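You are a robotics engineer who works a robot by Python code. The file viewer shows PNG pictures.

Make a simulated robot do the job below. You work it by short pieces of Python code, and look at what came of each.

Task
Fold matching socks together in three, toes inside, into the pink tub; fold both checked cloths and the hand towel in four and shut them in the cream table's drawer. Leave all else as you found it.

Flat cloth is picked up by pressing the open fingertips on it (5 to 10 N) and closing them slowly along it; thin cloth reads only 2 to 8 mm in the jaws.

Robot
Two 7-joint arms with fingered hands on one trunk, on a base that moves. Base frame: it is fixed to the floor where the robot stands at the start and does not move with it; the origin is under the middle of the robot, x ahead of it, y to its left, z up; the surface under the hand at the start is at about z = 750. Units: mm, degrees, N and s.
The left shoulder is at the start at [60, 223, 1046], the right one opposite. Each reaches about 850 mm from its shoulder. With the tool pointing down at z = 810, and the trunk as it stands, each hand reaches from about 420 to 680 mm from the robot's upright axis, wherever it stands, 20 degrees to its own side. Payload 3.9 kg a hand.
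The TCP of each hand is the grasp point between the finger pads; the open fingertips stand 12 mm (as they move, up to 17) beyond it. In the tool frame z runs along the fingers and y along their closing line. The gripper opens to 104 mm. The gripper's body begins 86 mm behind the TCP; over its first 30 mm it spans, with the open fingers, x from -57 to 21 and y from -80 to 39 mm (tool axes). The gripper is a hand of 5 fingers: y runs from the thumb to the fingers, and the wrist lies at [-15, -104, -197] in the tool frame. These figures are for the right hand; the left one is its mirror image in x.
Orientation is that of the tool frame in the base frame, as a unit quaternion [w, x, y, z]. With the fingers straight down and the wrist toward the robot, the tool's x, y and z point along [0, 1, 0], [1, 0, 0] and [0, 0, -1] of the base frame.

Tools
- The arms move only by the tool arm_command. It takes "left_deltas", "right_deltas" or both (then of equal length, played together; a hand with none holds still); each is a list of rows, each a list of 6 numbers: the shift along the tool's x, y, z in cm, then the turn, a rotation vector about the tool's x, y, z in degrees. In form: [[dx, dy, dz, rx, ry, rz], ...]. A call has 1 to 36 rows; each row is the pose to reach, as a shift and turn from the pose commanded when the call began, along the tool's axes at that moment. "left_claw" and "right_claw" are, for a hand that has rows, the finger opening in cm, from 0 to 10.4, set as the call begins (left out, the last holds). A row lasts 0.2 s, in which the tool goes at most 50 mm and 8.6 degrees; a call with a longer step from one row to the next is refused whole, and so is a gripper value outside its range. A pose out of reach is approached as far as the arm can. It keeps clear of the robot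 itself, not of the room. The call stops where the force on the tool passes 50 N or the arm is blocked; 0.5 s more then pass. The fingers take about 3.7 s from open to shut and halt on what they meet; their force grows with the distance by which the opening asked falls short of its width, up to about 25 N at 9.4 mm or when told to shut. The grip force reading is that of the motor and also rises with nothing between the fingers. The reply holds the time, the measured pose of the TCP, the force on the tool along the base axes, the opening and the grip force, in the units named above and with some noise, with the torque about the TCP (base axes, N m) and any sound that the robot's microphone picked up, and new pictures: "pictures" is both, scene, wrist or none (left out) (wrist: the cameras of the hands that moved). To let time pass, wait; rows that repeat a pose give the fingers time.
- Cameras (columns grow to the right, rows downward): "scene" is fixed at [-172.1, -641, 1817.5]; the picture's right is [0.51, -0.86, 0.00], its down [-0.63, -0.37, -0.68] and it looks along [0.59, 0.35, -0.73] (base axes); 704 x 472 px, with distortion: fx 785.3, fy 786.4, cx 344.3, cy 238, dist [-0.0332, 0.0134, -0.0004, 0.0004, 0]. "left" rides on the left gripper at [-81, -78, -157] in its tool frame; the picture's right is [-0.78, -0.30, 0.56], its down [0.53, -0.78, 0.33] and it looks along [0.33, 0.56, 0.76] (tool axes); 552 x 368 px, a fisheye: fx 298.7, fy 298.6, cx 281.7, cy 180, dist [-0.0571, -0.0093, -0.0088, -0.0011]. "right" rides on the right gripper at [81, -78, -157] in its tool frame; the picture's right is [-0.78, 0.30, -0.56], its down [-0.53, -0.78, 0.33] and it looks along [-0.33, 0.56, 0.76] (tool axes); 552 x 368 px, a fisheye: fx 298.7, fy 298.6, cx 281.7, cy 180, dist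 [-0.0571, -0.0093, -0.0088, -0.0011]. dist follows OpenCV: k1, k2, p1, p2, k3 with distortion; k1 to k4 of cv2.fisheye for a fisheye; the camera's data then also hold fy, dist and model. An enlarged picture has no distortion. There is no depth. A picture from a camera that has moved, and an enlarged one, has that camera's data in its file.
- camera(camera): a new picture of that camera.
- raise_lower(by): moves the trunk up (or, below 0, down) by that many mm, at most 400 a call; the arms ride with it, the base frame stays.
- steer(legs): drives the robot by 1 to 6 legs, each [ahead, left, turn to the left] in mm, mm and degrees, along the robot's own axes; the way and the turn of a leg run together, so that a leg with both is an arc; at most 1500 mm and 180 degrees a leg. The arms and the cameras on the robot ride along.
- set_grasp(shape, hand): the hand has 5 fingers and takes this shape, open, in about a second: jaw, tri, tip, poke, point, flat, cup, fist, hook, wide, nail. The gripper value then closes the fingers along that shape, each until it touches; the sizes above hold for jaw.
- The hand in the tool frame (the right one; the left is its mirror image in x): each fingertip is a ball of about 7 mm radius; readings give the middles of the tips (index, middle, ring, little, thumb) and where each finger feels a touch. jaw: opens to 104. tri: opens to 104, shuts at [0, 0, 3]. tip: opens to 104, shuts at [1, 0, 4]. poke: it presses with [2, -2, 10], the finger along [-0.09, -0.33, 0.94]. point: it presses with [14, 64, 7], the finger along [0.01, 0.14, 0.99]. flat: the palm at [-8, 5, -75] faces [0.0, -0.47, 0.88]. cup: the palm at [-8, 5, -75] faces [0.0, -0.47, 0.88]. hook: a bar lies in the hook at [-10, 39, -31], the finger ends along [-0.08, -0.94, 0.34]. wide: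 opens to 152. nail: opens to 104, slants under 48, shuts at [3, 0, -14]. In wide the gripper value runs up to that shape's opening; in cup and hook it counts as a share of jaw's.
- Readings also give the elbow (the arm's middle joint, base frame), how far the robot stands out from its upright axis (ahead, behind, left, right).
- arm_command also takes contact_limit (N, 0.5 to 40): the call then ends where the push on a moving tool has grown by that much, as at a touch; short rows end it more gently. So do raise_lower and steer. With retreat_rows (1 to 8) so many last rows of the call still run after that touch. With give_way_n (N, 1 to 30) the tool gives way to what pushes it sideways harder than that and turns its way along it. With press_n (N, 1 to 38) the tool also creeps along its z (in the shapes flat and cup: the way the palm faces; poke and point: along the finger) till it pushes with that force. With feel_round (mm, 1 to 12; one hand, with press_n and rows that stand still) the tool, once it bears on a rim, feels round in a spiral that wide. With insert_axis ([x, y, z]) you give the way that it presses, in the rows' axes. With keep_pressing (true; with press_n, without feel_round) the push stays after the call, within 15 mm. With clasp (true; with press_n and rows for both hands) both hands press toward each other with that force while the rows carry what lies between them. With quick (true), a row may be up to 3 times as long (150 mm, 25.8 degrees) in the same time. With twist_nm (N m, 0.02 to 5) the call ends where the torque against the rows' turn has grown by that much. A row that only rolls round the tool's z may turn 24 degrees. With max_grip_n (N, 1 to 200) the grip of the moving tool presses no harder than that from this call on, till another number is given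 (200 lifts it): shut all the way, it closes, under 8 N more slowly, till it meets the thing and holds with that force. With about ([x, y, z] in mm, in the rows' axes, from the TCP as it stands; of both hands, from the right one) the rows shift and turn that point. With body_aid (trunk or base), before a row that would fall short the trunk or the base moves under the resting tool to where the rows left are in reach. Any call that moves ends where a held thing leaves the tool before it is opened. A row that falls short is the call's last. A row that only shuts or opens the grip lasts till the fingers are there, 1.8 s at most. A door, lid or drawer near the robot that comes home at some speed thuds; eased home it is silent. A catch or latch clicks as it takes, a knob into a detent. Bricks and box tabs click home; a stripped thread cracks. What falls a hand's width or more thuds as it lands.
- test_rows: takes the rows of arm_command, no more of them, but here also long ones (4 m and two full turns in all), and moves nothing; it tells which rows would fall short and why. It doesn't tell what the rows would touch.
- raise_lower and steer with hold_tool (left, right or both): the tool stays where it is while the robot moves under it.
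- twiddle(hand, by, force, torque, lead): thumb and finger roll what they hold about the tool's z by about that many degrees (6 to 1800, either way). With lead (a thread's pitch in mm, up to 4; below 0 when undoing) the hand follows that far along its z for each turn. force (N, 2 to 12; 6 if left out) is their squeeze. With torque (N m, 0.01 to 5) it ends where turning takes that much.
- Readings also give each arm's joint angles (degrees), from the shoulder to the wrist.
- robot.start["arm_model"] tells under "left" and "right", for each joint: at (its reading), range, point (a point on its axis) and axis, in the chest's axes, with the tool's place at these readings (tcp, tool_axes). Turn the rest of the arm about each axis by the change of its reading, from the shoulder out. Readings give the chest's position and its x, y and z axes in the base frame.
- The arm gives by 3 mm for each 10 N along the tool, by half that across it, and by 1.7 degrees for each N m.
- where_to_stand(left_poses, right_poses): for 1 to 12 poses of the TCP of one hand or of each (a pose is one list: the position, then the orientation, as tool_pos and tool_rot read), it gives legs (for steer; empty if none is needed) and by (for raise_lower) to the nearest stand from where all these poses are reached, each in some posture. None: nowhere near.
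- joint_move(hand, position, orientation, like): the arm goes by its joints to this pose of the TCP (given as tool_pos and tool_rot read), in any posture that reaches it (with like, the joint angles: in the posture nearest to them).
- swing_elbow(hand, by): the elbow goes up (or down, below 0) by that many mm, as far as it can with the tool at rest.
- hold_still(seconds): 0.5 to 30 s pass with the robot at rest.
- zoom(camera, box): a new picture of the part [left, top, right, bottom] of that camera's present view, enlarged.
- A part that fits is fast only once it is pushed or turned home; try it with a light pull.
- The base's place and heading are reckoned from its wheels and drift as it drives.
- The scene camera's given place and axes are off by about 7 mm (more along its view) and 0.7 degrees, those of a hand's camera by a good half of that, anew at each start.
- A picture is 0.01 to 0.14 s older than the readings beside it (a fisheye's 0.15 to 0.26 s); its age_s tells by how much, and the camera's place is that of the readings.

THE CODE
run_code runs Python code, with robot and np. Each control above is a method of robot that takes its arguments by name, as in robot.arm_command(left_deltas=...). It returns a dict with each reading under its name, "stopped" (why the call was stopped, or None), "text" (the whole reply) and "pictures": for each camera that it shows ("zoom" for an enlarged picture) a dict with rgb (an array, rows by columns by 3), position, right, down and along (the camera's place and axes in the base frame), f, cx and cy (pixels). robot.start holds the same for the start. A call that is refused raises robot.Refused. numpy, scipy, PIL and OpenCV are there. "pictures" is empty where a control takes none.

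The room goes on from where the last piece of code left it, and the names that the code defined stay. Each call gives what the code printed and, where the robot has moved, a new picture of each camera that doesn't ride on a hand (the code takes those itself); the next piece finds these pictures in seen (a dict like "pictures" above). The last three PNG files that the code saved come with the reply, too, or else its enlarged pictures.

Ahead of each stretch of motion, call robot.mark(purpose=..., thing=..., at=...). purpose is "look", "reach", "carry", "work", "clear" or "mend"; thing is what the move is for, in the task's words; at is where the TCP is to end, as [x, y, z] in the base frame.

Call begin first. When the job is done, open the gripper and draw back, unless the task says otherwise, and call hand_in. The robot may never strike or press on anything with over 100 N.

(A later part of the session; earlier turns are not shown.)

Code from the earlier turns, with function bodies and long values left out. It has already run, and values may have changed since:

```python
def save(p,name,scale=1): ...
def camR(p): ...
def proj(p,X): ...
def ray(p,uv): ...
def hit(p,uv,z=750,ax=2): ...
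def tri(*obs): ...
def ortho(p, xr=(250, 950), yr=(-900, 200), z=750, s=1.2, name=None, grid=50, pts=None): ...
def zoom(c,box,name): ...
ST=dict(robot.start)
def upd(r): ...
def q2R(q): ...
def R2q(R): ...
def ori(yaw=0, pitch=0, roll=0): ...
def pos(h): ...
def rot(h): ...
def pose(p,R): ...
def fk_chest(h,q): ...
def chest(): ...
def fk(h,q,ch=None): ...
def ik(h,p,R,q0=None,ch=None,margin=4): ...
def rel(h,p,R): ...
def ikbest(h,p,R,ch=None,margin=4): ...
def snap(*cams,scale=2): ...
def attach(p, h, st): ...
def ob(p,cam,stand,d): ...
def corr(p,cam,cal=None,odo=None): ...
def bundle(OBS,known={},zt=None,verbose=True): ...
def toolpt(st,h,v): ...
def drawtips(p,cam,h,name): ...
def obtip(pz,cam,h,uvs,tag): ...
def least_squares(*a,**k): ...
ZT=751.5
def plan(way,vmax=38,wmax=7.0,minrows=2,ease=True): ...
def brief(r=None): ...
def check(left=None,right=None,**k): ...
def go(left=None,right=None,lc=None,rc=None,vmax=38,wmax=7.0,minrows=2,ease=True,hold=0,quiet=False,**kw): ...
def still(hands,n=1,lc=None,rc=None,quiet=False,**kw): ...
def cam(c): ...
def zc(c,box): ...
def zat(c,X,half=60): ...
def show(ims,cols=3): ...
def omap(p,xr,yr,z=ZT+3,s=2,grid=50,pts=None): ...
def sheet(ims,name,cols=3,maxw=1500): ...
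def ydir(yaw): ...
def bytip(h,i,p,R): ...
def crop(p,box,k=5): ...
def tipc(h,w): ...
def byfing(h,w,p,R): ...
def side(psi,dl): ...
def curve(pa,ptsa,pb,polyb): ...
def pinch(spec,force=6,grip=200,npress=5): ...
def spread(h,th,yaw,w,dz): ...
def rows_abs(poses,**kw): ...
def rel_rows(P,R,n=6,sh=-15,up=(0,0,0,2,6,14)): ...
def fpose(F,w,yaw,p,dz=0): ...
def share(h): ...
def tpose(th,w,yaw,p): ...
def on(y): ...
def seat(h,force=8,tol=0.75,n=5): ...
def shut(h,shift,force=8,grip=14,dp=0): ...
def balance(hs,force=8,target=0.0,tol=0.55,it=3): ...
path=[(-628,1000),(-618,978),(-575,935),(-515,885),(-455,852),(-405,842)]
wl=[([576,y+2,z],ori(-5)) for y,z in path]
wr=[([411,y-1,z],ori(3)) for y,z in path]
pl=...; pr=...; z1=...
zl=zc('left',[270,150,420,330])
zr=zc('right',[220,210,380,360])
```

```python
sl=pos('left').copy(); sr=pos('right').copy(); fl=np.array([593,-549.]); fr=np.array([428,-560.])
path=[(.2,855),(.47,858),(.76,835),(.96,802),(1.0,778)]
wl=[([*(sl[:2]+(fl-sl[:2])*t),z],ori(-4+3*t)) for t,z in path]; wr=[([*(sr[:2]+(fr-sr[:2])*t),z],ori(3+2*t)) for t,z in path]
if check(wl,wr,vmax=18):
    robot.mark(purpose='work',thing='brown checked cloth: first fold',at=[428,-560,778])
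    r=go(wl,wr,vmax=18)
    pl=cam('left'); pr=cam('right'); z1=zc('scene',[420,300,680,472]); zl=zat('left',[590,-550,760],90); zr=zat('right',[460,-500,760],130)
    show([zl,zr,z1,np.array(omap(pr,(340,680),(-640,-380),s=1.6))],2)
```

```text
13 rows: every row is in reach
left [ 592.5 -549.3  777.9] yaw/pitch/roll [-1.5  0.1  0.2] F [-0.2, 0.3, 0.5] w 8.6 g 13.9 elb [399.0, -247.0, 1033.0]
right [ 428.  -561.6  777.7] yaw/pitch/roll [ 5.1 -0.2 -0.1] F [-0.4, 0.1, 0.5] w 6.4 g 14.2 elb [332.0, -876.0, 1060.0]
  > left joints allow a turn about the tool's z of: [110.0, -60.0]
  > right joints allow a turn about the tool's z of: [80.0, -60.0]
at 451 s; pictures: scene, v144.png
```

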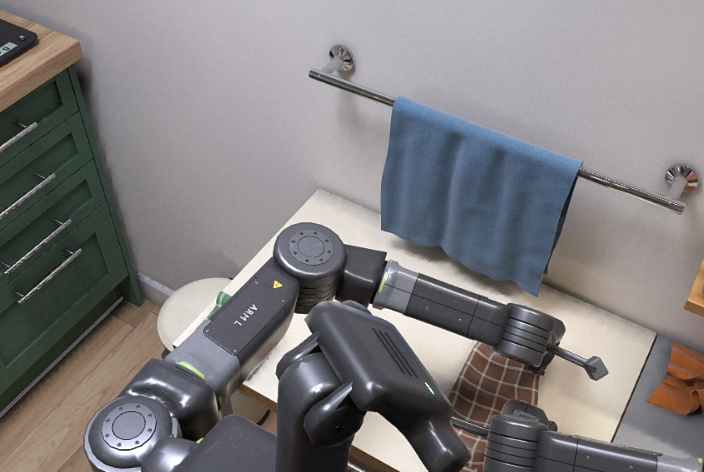

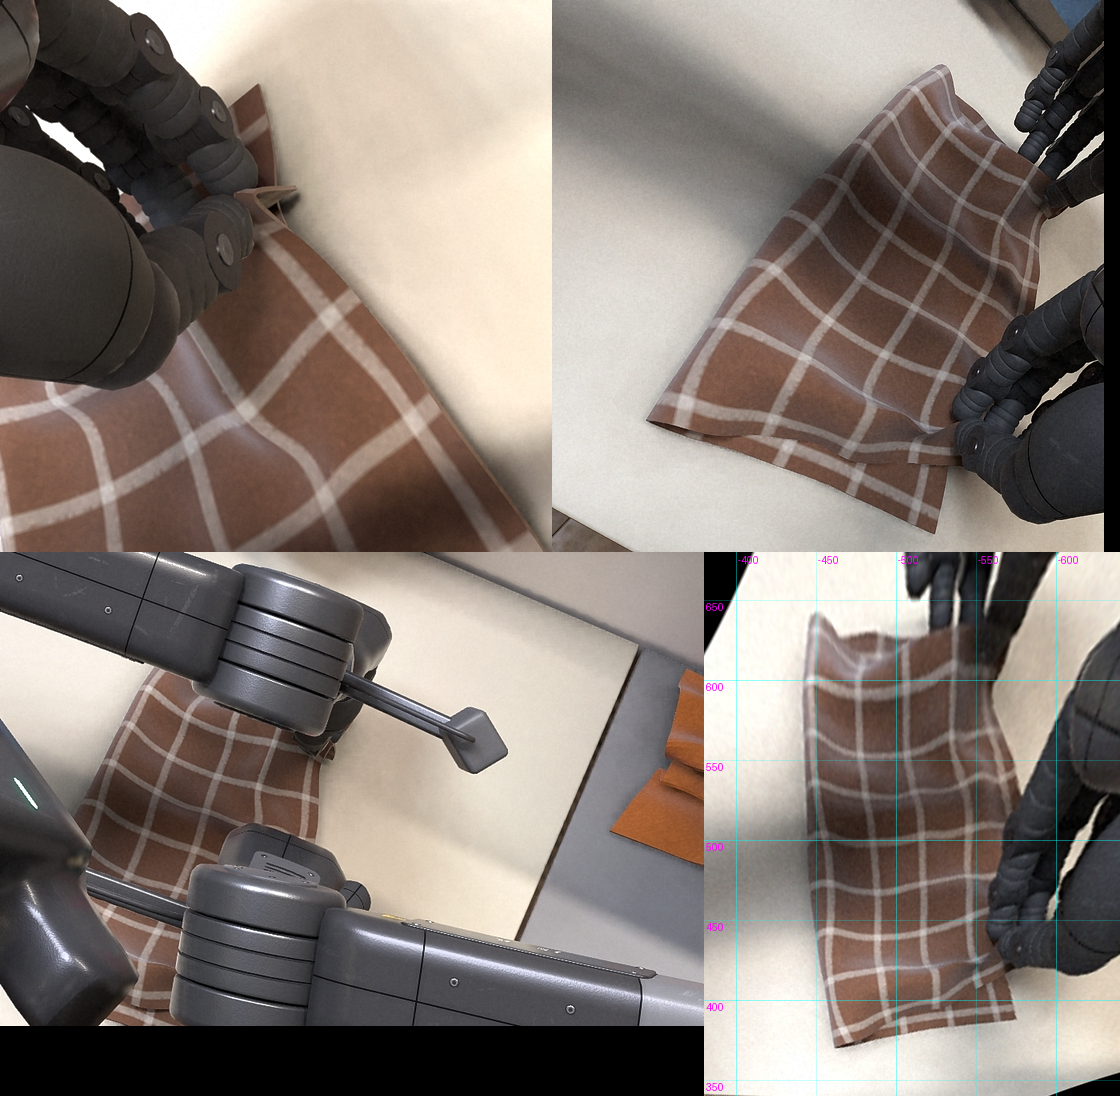

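```python
robot.mark(purpose='work',thing='brown checked cloth: first fold',at=[415,-557,763])
r=go([([594,-546,767],ori(-1,-1))],[([427,-557,767],ori(5,0.8))],vmax=10,minrows=2,quiet=True)
r=still(['left','right'],3,press_n=4,quiet=True); print(pos('left'),pos('right'),ST['left_wrist_force'],ST['right_wrist_force'])
n=7
r=upd(robot.arm_command(left_deltas=[[0,1.25*min(1,(i+1)/5),0,0,0,0] for i in range(n)],right_deltas=[[0,-1.45*min(1,(i+1)/5),0,0,0,0] for i in range(n)],left_claw=3.4,right_claw=3.6,press_n=4)); brief(r)
print(share('left'),share('right'))
robot.mark(purpose='clear',thing='brown checked cloth',at=[405,-557,815])
L=pos('left').copy(); Rr_=pos('right').copy()
r=go([(L+[2,0,18],ori(-1)),(L+[8,10,52],ori(-3))],[(Rr_+[-1,0,18],ori(5)),(Rr_+[-3,-10,52],ori(8))],vmax=20,quiet=True)
pl=cam('left'); pr=cam('right'); zl=zat('left',[600,-530,755],90); zr=zat('right',[470,-500,755],125)
show([zl,zr,np.array(omap(pl,(340,680),(-640,-380),s=1.8)),np.array(omap(pr,(340,680),(-640,-380),s=1.8))],2)
```

```text
[ 593.8 -545.5  763.1] [ 427.  -555.1  763.8] [0.2, 0.5, 1.8] [-0.3, 0.0, 1.9]
left [ 606.3 -546.   762.5] yaw/pitch/roll [-0.8 -0.9 -0.2] F [-0.2, 0.3, 1.4] w 24.6 g 3.1 elb [398.0, -250.0, 1025.0]
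right [ 412.8 -556.7  763.7] yaw/pitch/roll [ 4.5  0.6 -0. ] F [0.0, -0.3, 4.6] w 37.4 g 0.0 elb [337.0, -869.0, 1044.0]
  > left_mean force: [-0.33, 0.36, 1.01]
  > right_mean force: [0.5, 0.07, 4.45]
  > left joints allow a turn about the tool's z of: [100.0, -60.0]
  > right joints allow a turn about the tool's z of: [80.0, -60.0]
(1.4, 'lever along y (mm):', 22.0) (4.6, 'lever along y (mm):', -15.3)
at 457 s; pictures: scene, v145.png
```

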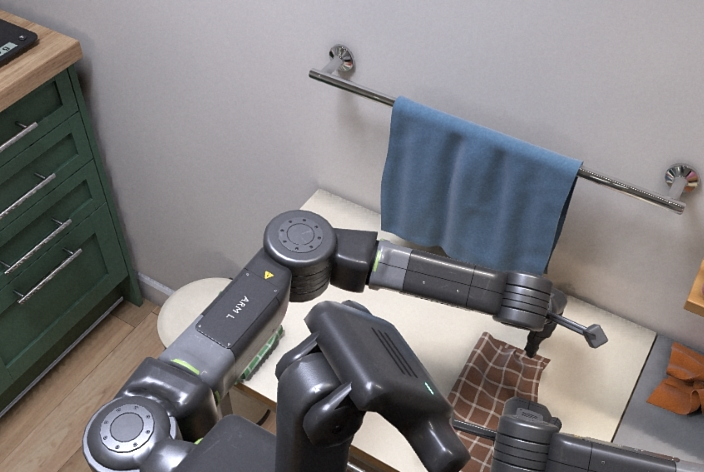

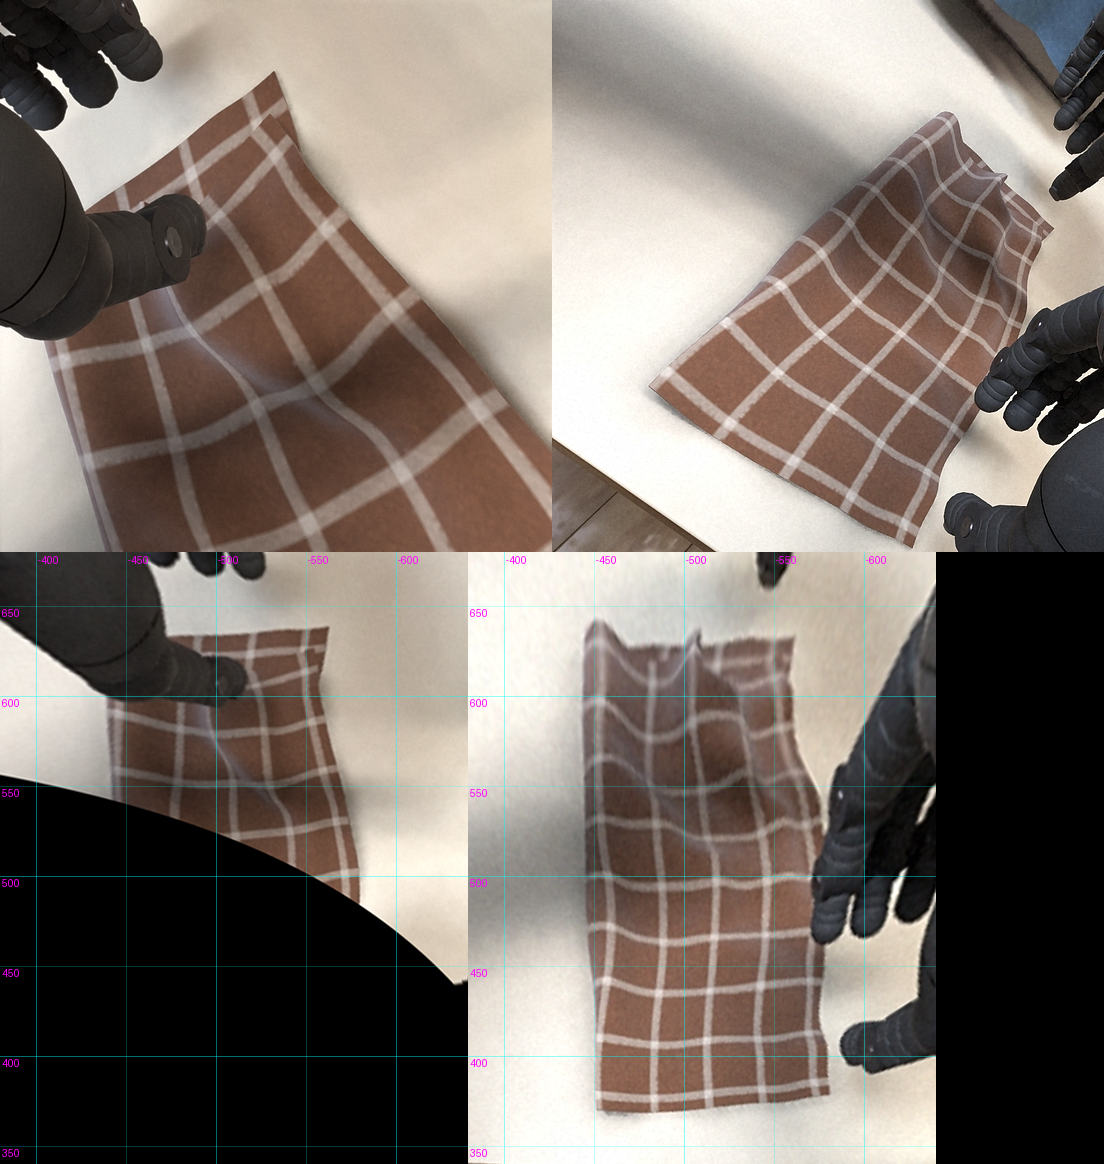

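```python
Yl=3; T=np.array([611,-507.])
wl=[([612,-520,810],ori(0)),([T[0],T[1],788],ori(Yl))]
wr=[([402,-680,850],ori(14)),([420,-770,850],ori(25))]
ok=check(wl,wr)
for P,p in (([505,-514,852],20),([413,-521,782],40),([413,-521,782],30),([385,-521,800],40)):
    print(P,p,ikbest('left',P,ori(Yl,p)))
if ok:
    robot.mark(purpose='reach',thing='brown checked cloth, far end',at=[611,-507,788])
    r=go(wl,wr,lc=3.2)
    zl=zat('left',[612,-505,755],85); zr=zat('right',[520,-510,755],85)
    tl=[toolpt(ST,'left',t) for t in ST['left_fingertips']]
    show([np.array(omap(zl,(540,670),(-580,-430),s=4,grid=20,pts=tl)),zr],2); print(np.round(tl))
```

```text
8 rows: every row is in reach
[505, -514, 852] 20 (array([  73.06139708,    6.00035787,  -74.83134256,  112.4825686 ,
          7.2443534 , -111.        ,   78.85739534]), np.float64(0.010482194766903105))
[413, -521, 782] 40 (array([  38.9588669 ,    3.93906208,  -84.15296502,  117.72916757,
        -49.83959698, -104.87622392,   68.83037591]), np.float64(0.0038181473810564755))
[413, -521, 782] 30 (array([  43.11919991,    2.47670786,  -80.61703859,  119.85035807,
        -36.05393628, -110.64085017,   67.76847702]), np.float64(0.003673453803881727))
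[385, -521, 800] 40 (array([  38.31860413,    1.89387908,  -86.6745747 ,  121.74225024,
        -52.92246856, -110.0453517 ,   65.10862546]), np.float64(0.003995215258943426))
left [ 611.  -506.2  787.6] yaw/pitch/roll [ 3.1  0.1 -0.2] F [0.0, 0.3, 0.3] w 30.4 g 0.1 elb [399.0, -215.0, 1039.0]
right [ 419.2 -770.3  851.3] yaw/pitch/roll [24.7 -0.2 -0.1] F [-0.3, 0.0, 0.3] w 36.5 g 0.0 elb [89.0, -1010.0, 1048.0]
  > left joints allow a turn about the tool's z of: [120.0, -70.0]
  > right joints allow a turn about the tool's z of: [130.0, -200.0]
[[ 634. -511.  783.]
 [ 633. -494.  784.]
 [ 632. -477.  787.]
 [ 633. -461.  799.]
 [ 587. -507.  785.]]
at 459 s; pictures: scene, v146.png
```

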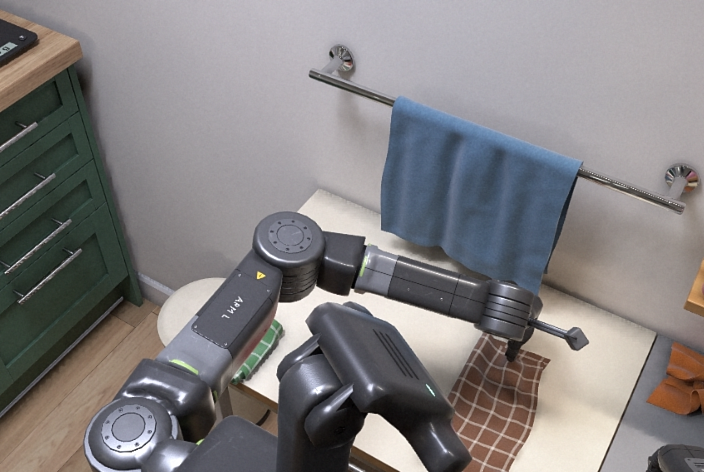

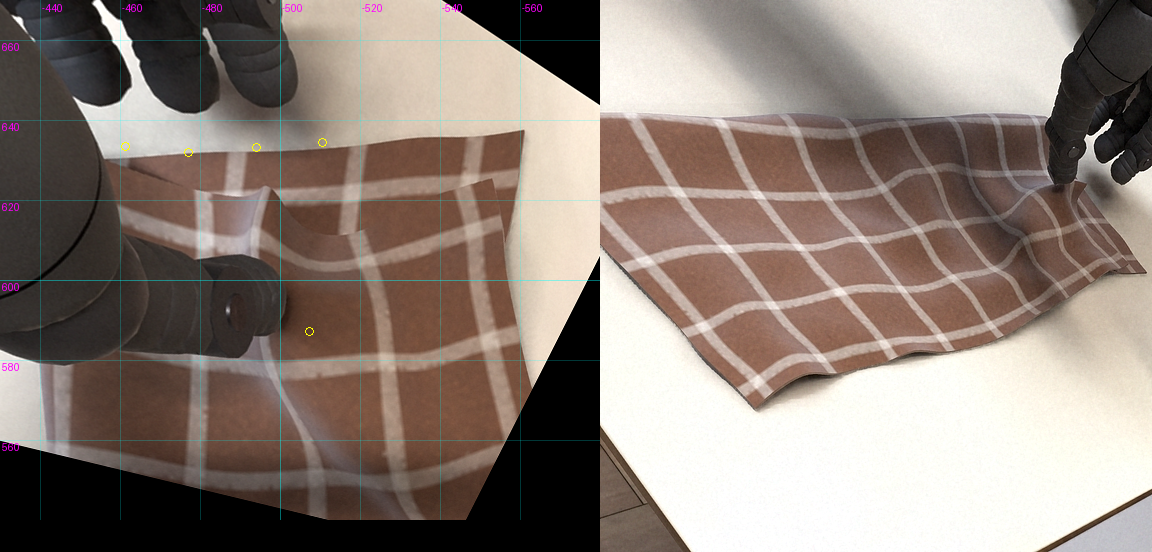

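```python
robot.mark(purpose='reach',thing='brown checked cloth, far end',at=[607,-508,763])
r=go([([607,-508,767],ori(Yl,-0.8))],None,vmax=12,minrows=3,quiet=True)
r=balance(['left'],8,target=0.1)
r=shut('left',-15,force=8)
P=pos('left').copy()
robot.mark(purpose='work',thing='brown checked cloth: second fold',at=[float(P[0]-9),float(P[1]),797])
r=go([([P[0]-2,P[1],780],ori(Yl,1)),([P[0]-9,P[1]-1,799],ori(Yl,4))],None,vmax=13,hold=1)
print(ST['left_fingertips'])
zl=zat('left',pos('left'),100); zr=zat('right',[560,-510,770],70); z1=zc('scene',[440,300,600,420])
show([zl,zr,z1],3)
```

```text
0 left z 762.4 F 8.2 q -0.28 d 0
left [ 592.7 -509.2  763.4] yaw/pitch/roll [ 3.1 -0.9  0.3] F [0.9, 0.2, 7.5] w 0.0 g 14.9 elb [398.0, -216.0, 1023.0]
right [ 419.1 -769.8  850.8] yaw/pitch/roll [24.7 -0.1 -0.2] F [-0.1, -0.1, 0.4] w 36.5 g 0.0 elb [90.0, -1010.0, 1048.0]
  > left_mean force: [1.28, 0.11, 7.8]
  > right_mean force: [-0.12, -0.04, 0.47]
  > left joints allow a turn about the tool's z of: [120.0, -70.0]
[[-6.1, 6.1, 5.2], [10.5, 6.0, 5.2], [28.2, 0.5, 1.2], [42.8, 1.7, -11.6], [1.1, -8.5, 4.7]]
left [ 582.2 -510.5  795.6] yaw/pitch/roll [ 3.2  3.8 -0.2] F [-0.2, 0.3, 0.1] w 0.0 g 14.2 elb [398.0, -207.0, 1038.0]
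right [ 419.3 -770.   850.8] yaw/pitch/roll [24.7 -0.1 -0.2] F [-0.2, 0.1, 0.5] w 36.5 g 0.0 elb [90.0, -1010.0, 1048.0]
  > left joints allow a turn about the tool's z of: [140.0, -90.0]
[[-6.1, 6.1, 5.2], [11.5, 4.6, 4.6], [28.2, 0.5, 1.2], [42.8, 1.7, -11.6], [-0.1, -6.8, 3.6]]
at 465 s; pictures: scene, v147.png
```

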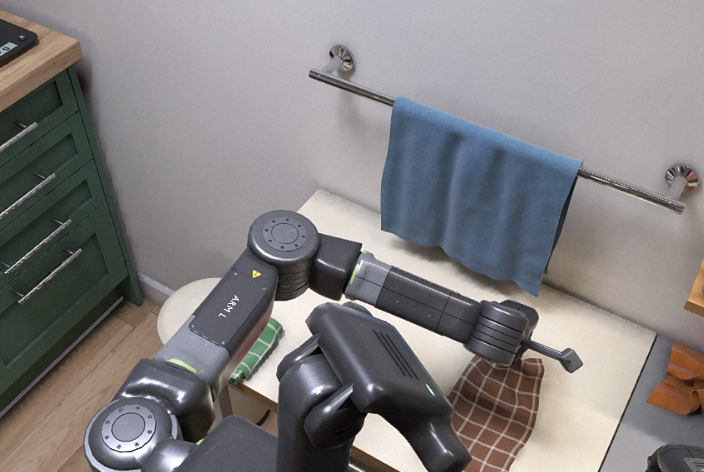

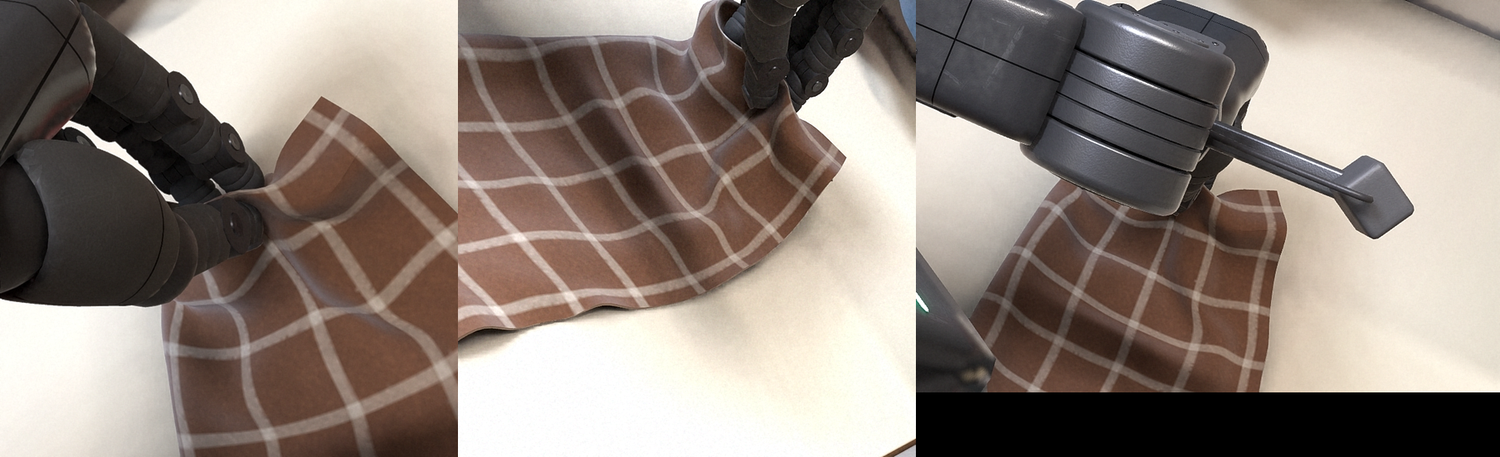

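```python
path=[(552,-512,834,10),(503,-515,850,20),(452,-518,834,32),(420,-521,803,40),(411,-522,786,42)]
wl=[([x,y,z],ori(Yl,p)) for x,y,z,p in path]
ok=check(wl,None,vmax=18)
if ok:
    robot.mark(purpose='work',thing='brown checked cloth: second fold',at=[411,-522,786])
    r=go(wl,None,vmax=18)
    zl=zat('left',[440,-520,770],110); zr=zat('right',[440,-520,770],60); z1=zc('scene',[420,360,580,472])
    show([zl,zr,z1],3)
```

```text
15 rows: every row is in reach
left [ 411.6 -521.1  785.9] yaw/pitch/roll [ 2.8 41.9 -0. ] F [-0.2, 1.1, 1.0] w 0.0 g 14.2 elb [213.0, -234.0, 751.0]
right [ 418.8 -769.9  850.9] yaw/pitch/roll [24.7 -0.1 -0.2] F [-0.1, 0.0, 0.4] w 36.5 g 0.2 elb [91.0, -1010.0, 1049.0]
  > left joints allow a turn about the tool's z of: [270.0, -30.0]
at 471 s; pictures: scene, v148.png
```

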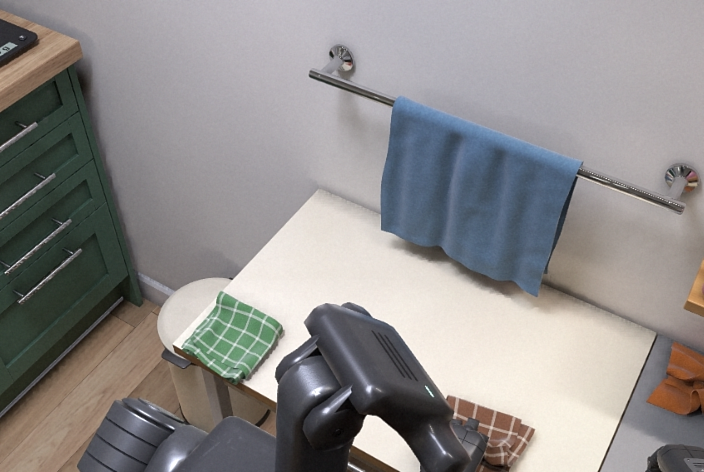

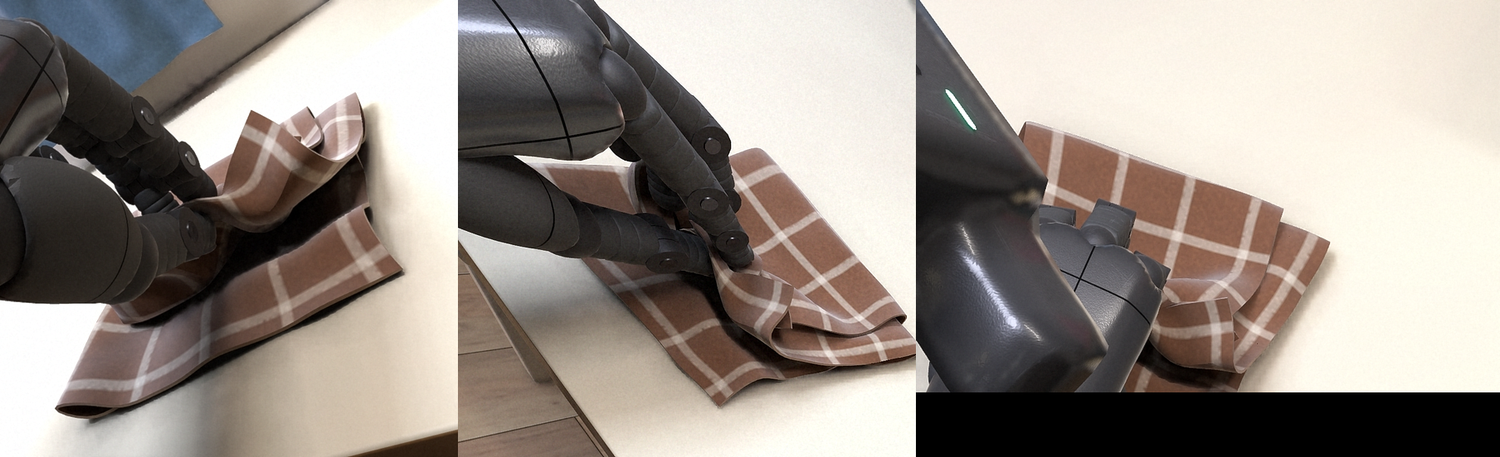

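```python
show([np.array(omap(zr,(340,540),(-620,-420),s=2.7,grid=20)),np.array(omap(zl,(340,540),(-620,-420),s=2.7,grid=20))],2)
s=552/457
print(hit(zr,((720-458)*s,405*s),ZT+2).round(), hit(zl,(60*s,410*s),ZT+5).round(), hit(zl,(400*s,273*s),ZT+3).round())
print(tri((zl,(250*s,111*s)),(z1,((1228-916)*704/584,297*704/584))))
print(tri((zl,(358*s,94*s)),(z1,((1329-916)*704/584,241*704/584))))
```

```text
[ 382. -582.  754.] [ 376. -447.  756.] [ 375. -581.  754.]
(array([ 427.4, -559.7,  800.1]), [0.2, 0.2])
(array([ 500.5, -585.5,  756.4]), [1.1, 1.1])
at 471 s; pictures: v149.png
```

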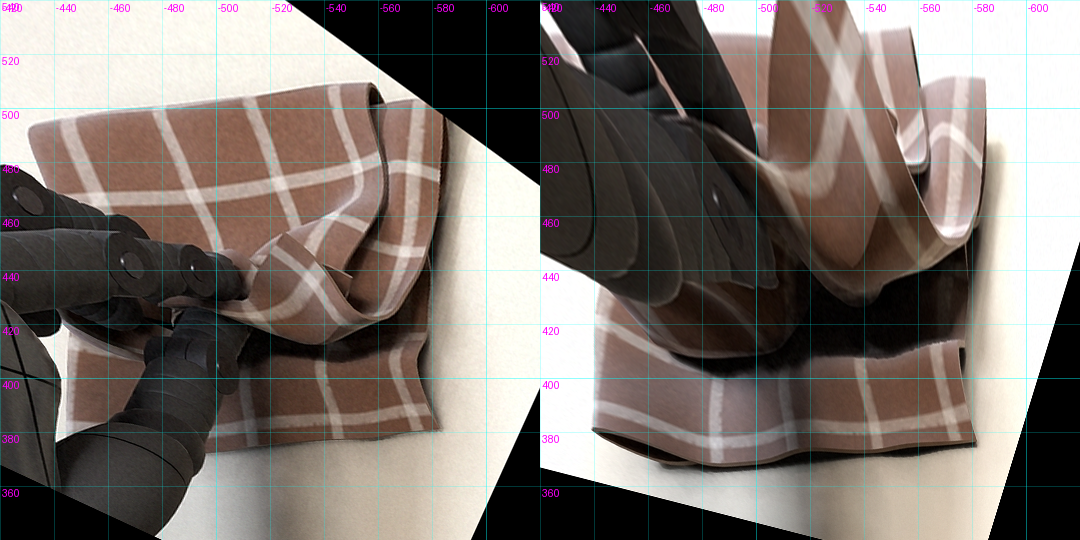

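```python
th=toolpt(ST,'left',ST['left_fingertips'][4]); print(th)
seq=[(0,0,4,42),(0,0,10,42),(-2,0,16,40),(-11,1,22,34),(-24,2,27,27),(-34,3,33,19),(-42,5,38,12),(-47,7,44,6),(-49,8,48,2)]
poses=[tpose(th+[dx,0,dz],w,Yl,p) for dx,dz,w,p in seq]
t=robot.test_rows(left_deltas=[rel('left',*q) for q in poses]); print(t['text'][:300])
if 'fall short' not in t['text']:
    robot.mark(purpose='clear',thing='brown checked cloth',at=[float(v) for v in poses[-1][0]])
    r=rows_abs({'left':poses},left_claw=5.0)
    zl=zat('left',[420,-515,765],120); zr=zat('right',[430,-520,770],60); z1=zc('scene',[420,360,580,472])
    show([zl,zr,z1],3); print(np.round([toolpt(ST,'left',t) for t in ST['left_fingertips']]))
```

```text
[ 409.1707054  -520.21900596  778.37920368]
left hand would fall short: row 9 (row 9: the arm would meet the robot's body; short by 1.0 mm and 6.0 degrees; another posture of the arm reaches the last pose; with body_aid the robot looks for a place from which the rows are in reach)
left fingertips at the last pose, as now bent (base frame): [[
at 471 s; pictures: scene
```

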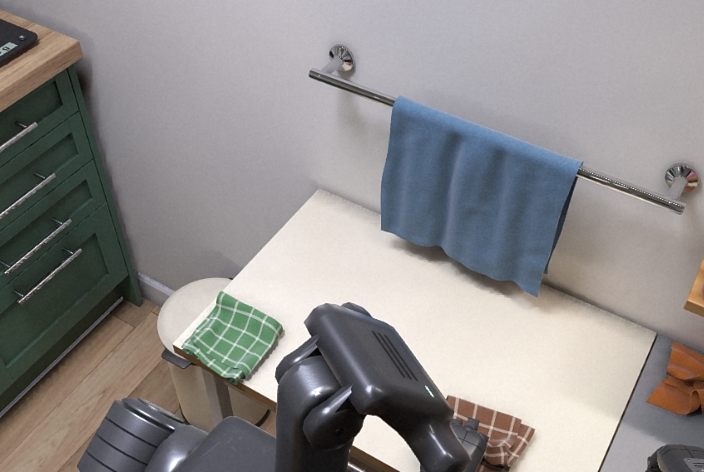

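```python
yw=[3,3,3,1,-2,-5,-9,-13]
poses=[tpose(th+[dx,-(y_-3)*0.5,dz],w,y_,p) for (dx,dz,w,p),y_ in zip(seq,yw)]
t=robot.test_rows(left_deltas=[rel('left',*q) for q in poses]); print(t['text'][:300])
if 'fall short' not in t['text']:
    robot.mark(purpose='clear',thing='brown checked cloth',at=[float(v) for v in poses[-1][0]])
    r=rows_abs({'left':poses},left_claw=4.4)
    zl=zat('left',[420,-515,765],120); zr=zat('right',[430,-520,770],60); z1=zc('scene',[420,360,580,472])
    show([zl,zr,z1],3); print(np.round([toolpt(ST,'left',t) for t in ST['left_fingertips']]))
```

```text
every row is in reach
left fingertips at the last pose, as now bent (base frame): [[395.0, -526.0, 786.0], [398.0, -509.0, 787.0], [397.0, -491.0, 790.0], [401.0, -477.0, 803.0], [384.0, -516.0, 786.0]]
left [ 390.4 -518.7  790.8] yaw/pitch/roll [-13.3   5.9   0.3] F [0.1, 0.4, 0.5] w 43.5 g 0.1 elb [233.0, -264.0, 763.0]
right [ 418.9 -769.9  850.8] yaw/pitch/roll [24.7 -0.1 -0.2] F [-0.2, 0.0, 0.4] w 36.5 g 0.1 elb [91.0, -1010.0, 1049.0]
  > left joints allow a turn about the tool's z of: [260.0, -10.0]
[[ 418. -531.  790.]
 [ 421. -514.  791.]
 [ 425. -498.  794.]
 [ 430. -485.  806.]
 [ 361. -512.  784.]]
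at 473 s; pictures: scene, v150.png
```

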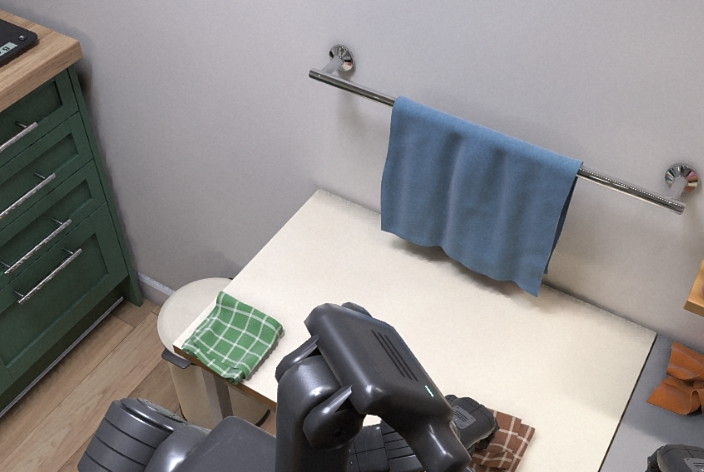

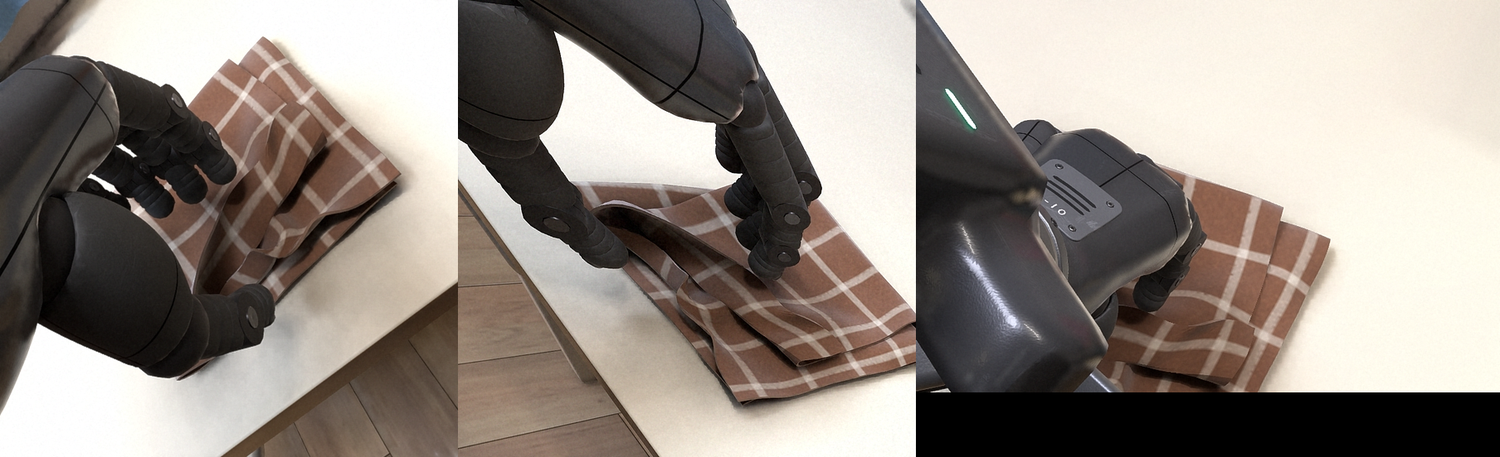

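```python
zr=zat('right',[415,-510,765],42); zl=zat('left',[410,-515,765],85)
show([zr,zl,np.array(omap(zr,(340,540),(-620,-420),z=762,s=2.7,grid=20)),np.array(omap(zl,(340,540),(-620,-420),z=762,s=2.7,grid=20))],2)
```

```text
at 473 s; pictures: v151.png
```

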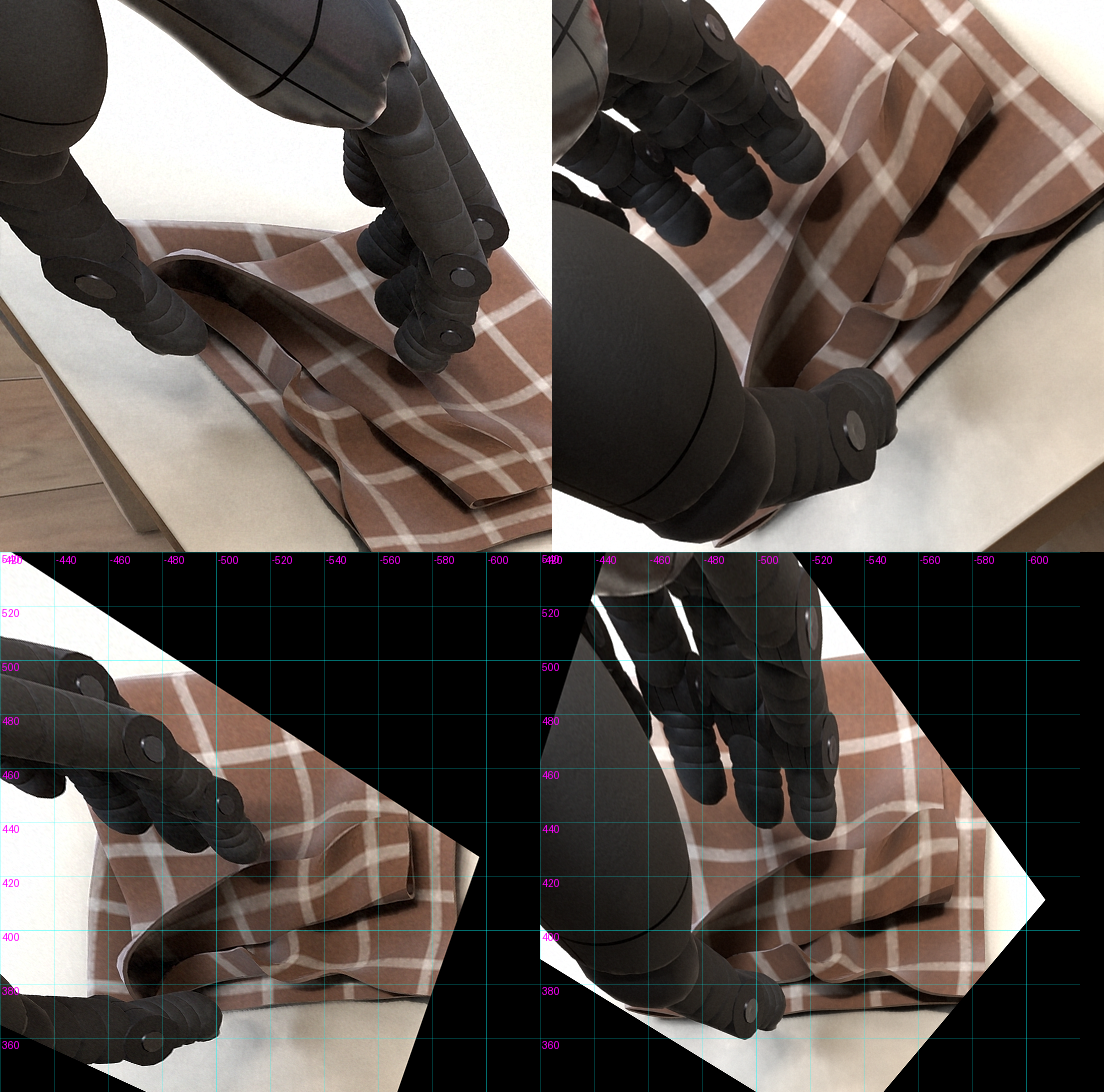

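```python
wl=[([395,-505,825],ori(-16,8)),([430,-400,880],ori(-22,12)),([480,-290,900],ori(-25,12))]
wr=[([422,-755,850],ori(23)),([445,-640,825],ori(14)),([468,-538,792],ori(5,-3))]
if check(wl,wr):
    robot.mark(purpose='reach',thing='brown checked cloth, hem of the flap',at=[468,-538,792])
    r=go(wl,wr,rc=1.5)
    zr=zat('right',[445,-520,762],105); zl=zat('left',[440,-515,762],60)
    tr=[toolpt(ST,'right',t) for t in ST['right_fingertips']]
    show([zr,zl,np.array(omap(zr,(350,530),(-610,-420),z=762,s=2.9,grid=20,pts=tr)),np.array(omap(zl,(350,530),(-610,-420),z=762,s=2.9,grid=20,pts=tr))],2); print(np.round(tr))
```

```text
10 rows: every row is in reach
left [ 478.8 -289.   899.2] yaw/pitch/roll [-24.6  12.   -0. ] F [-0.2, 0.2, 0.5] w 43.5 g 0.0 elb [224.0, 53.0, 1020.0]
right [ 468.  -538.3  792.9] yaw/pitch/roll [ 4.9 -2.9 -0.2] F [-0.2, 0.1, 0.2] w 15.0 g 0.1 elb [346.0, -853.0, 1072.0]
  > left joints allow a turn about the tool's z of: [220.0, -110.0]
  > right joints allow a turn about the tool's z of: [100.0, -230.0]
[[ 481. -530.  789.]
 [ 482. -548.  788.]
 [ 485. -565.  792.]
 [ 489. -579.  804.]
 [ 452. -539.  791.]]
at 477 s; pictures: scene, v152.png
```

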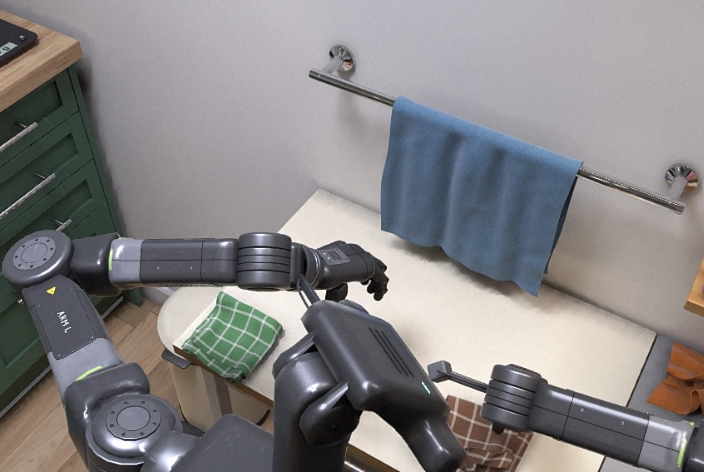

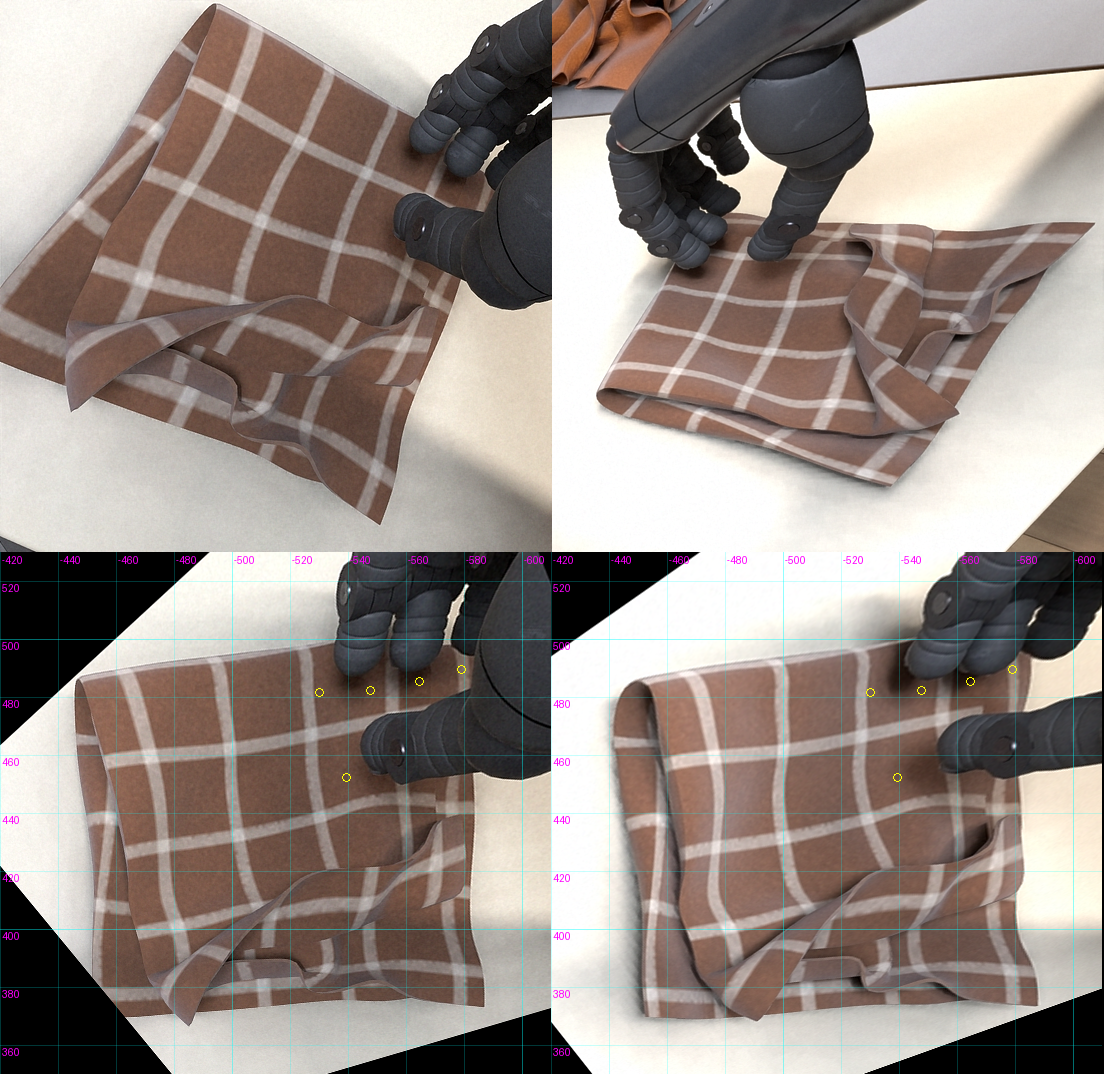

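```python
def fposeR(F,w,yaw,p):
    R=ori(yaw,p); return (np.array(F,float)-R.apply([-2.5,w/2+7.5,4]),R)
robot.mark(purpose='work',thing='brown checked cloth, hem of the flap',at=[428,-546,766])
r=go(None,[fposeR([477,-547,767],15,2,-7)],vmax=12,minrows=3,quiet=True)
r=still(['right'],4,press_n=4,quiet=True)
if ST['right_wrist_force'][2]<2.2: r=still(['right'],2,press_n=4,quiet=True)
ft=ST['right_fingertips']; F=toolpt(ST,'right',(np.array(ft[0])+np.array(ft[1]))/2); print(F,share('right'),toolpt(ST,'right',ft[4]))
ws=[min(88,15+5.6*(i+1)) for i in range(14)]
poses=[fposeR(F,w,2,-np.degrees(np.arcsin((3.6-1.5)/(w+15)))) for w in ws]
r=rows_abs({'right':poses},right_claw=8.8); print(share('right'))
zr=zat('right',[430,-520,762],115); zl=zat('left',[430,-515,762],60)
tr=[toolpt(ST,'right',t) for t in ST['right_fingertips']]
show([zr,zl,np.array(omap(zl,(350,530),(-610,-420),z=760,s=2.9,grid=20,pts=tr))],3); print(np.round(tr))
```

```text
[ 476.02544546 -545.97540719  760.64551056] (4.6, 'lever along y (mm):', 1.8) [ 446.87543971 -544.96705225  765.37973546]
left [ 478.6 -289.   899.1] yaw/pitch/roll [-24.6  12.   -0. ] F [-0.2, 0.4, 0.6] w 43.5 g 0.0 elb [224.0, 53.0, 1020.0]
right [ 424.7 -545.1  765.8] yaw/pitch/roll [ 2.3 -0.9 -0.2] F [0.7, 0.0, 3.8] w 88.0 g 0.1 elb [346.0, -855.0, 1045.0]
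  > right joints allow a turn about the tool's z of: [80.0, -60.0]
(3.8, 'lever along y (mm):', 46.8)
[[ 476. -538.  761.]
 [ 475. -554.  761.]
 [ 477. -571.  766.]
 [ 478. -586.  781.]
 [ 373. -547.  763.]]
at 484 s; pictures: scene, v153.png
```

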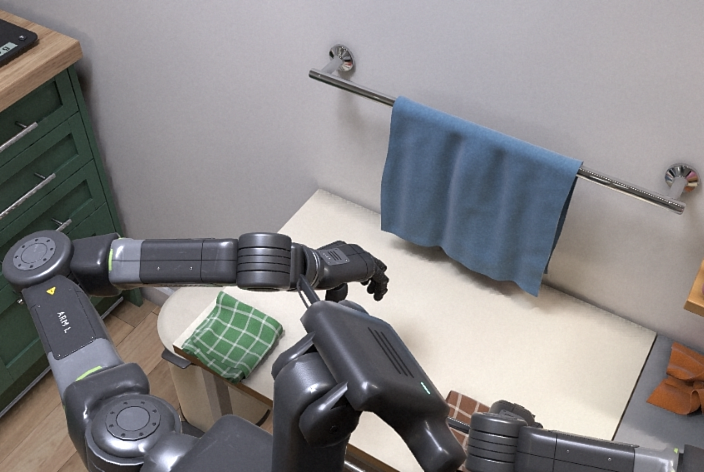

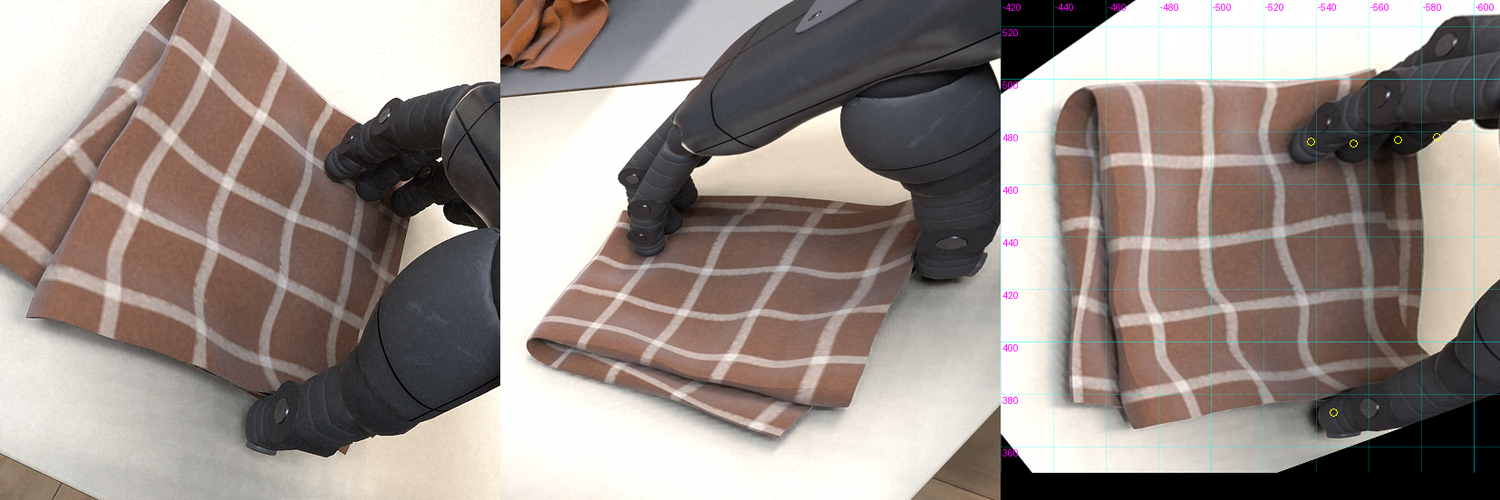

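```python
robot.mark(purpose='carry',thing='brown checked cloth, folded',at=[432,-645,764])
F[2]=760.8
r=rows_abs({'right':[fposeR(F,w,2,p) for w,p in zip([86,82,76,70,68,68,68],[-6,-8,-8,-7,-4,-1,0.6])]},right_claw=6.8)
if r['stopped']: r=rows_abs({'right':[fposeR(F,68,2,p) for p in [-4,-1,0.6]]},right_claw=6.8)
r=still(['right'],2,press_n=6,quiet=True); print(share('right'),ST['right_grip_width'])
```

```text
left [ 478.7 -288.9  899.1] yaw/pitch/roll [-24.6  12.   -0. ] F [0.1, 0.4, 0.7] w 43.5 g 0.0 elb [224.0, 53.0, 1020.0]
right [ 433.8 -544.6  766.1] yaw/pitch/roll [ 1.7 -0.2  0.1] F [1.2, -0.3, 7.5] w 41.6 g 1.0 elb [346.0, -855.0, 1045.0]
  > right joints allow a turn about the tool's z of: [80.0, -60.0]
(6.0, 'lever along y (mm):', -21.7) 40.0
at 486 s; pictures: scene
```

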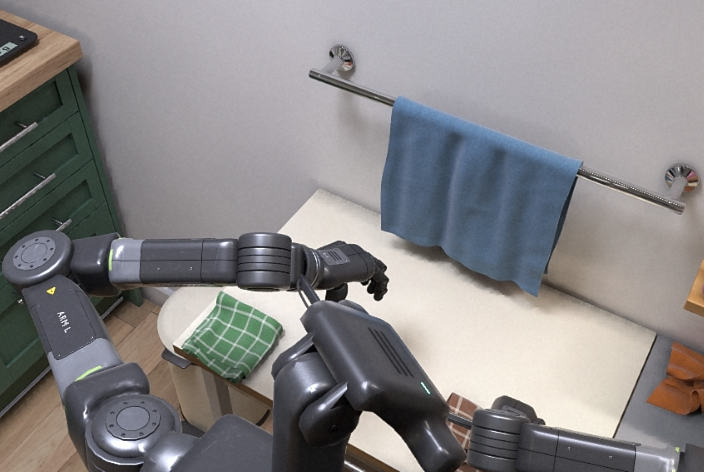

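```python
zr=zat('right',[430,-520,762],115); zl=zat('left',[430,-515,762],60)
tr=[toolpt(ST,'right',t) for t in ST['right_fingertips']]
show([zr,zl,np.array(omap(zl,(350,530),(-610,-420),z=760,s=2.9,grid=20,pts=tr))],3); print(np.round(tr)); print(r['text'][:1200])
```

```text
[[ 461. -538.  763.]
 [ 463. -555.  764.]
 [ 457. -572.  766.]
 [ 460. -587.  779.]
 [ 410. -545.  764.]]
time_s: 486.2
left_tool_pos: [478.7, -289.0, 899.0]
left_tool_rot: [0.088, 0.837, 0.537, 0.056]
left_wrist_force: [0.1, 0.3, 0.5]
left_mean force: [0.0, 0.37, 0.56]
left_torque: [-0.01, 0.03, -0.01]
left_grip_width: 43.5
left_grip_force: 0.1
left_shape: jaw
left_fingertips: [[-6.2, 29.1, 4.1], [11.3, 28.6, 3.3], [27.8, 29.5, -0.5], [42.2, 32.0, -11.3], [0.2, -30.4, 3.4]]
left_joint angles: [86.6, 65.4, -69.6, 133.9, 56.7, -64.6, 48.6]
left_elbow: [224.0, 53.0, 1020.0]
right_tool_pos: [433.6, -544.8, 766.4]
right_tool_rot: [-0.002, 0.697, 0.718, -0.001]
right_wrist_force: [1.2, 0.0, 6.0]
right_mean force: [1.26, -0.14, 6.85]
right_torque: [0.0, 0.13, 0.0]
right_grip_width: 40.0
right_grip_force: 0.7
right_shape: jaw
right_fingertips: [[5.9, 27.4, 3.6], [-10.9, 28.7, 2.7], [-27.7, 22.3, 0.0], [-42.6, 25.2, -12.3], [0.1, -23.9, 2.7]]
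right_joint angles: [100.6, 34.8, -109.3, 130.8, 40.8, -81.4, 103.1]
right_elbow: [346.0, -856.0, 1045.0]
right joints allow a turn about the tool's z of: [80.0, -60.0]
trunk travel left (down, up): [-172.0, 220.0]
robot x, y, heading: [11.6, -459.4, -0.4]
stands out: [530.0, 420.0, 580.0, 460.0]
chest position: [30.9, -458.1, 1054.2]
chest axes: [[0.9852
at 486 s; pictures: v154.png
```

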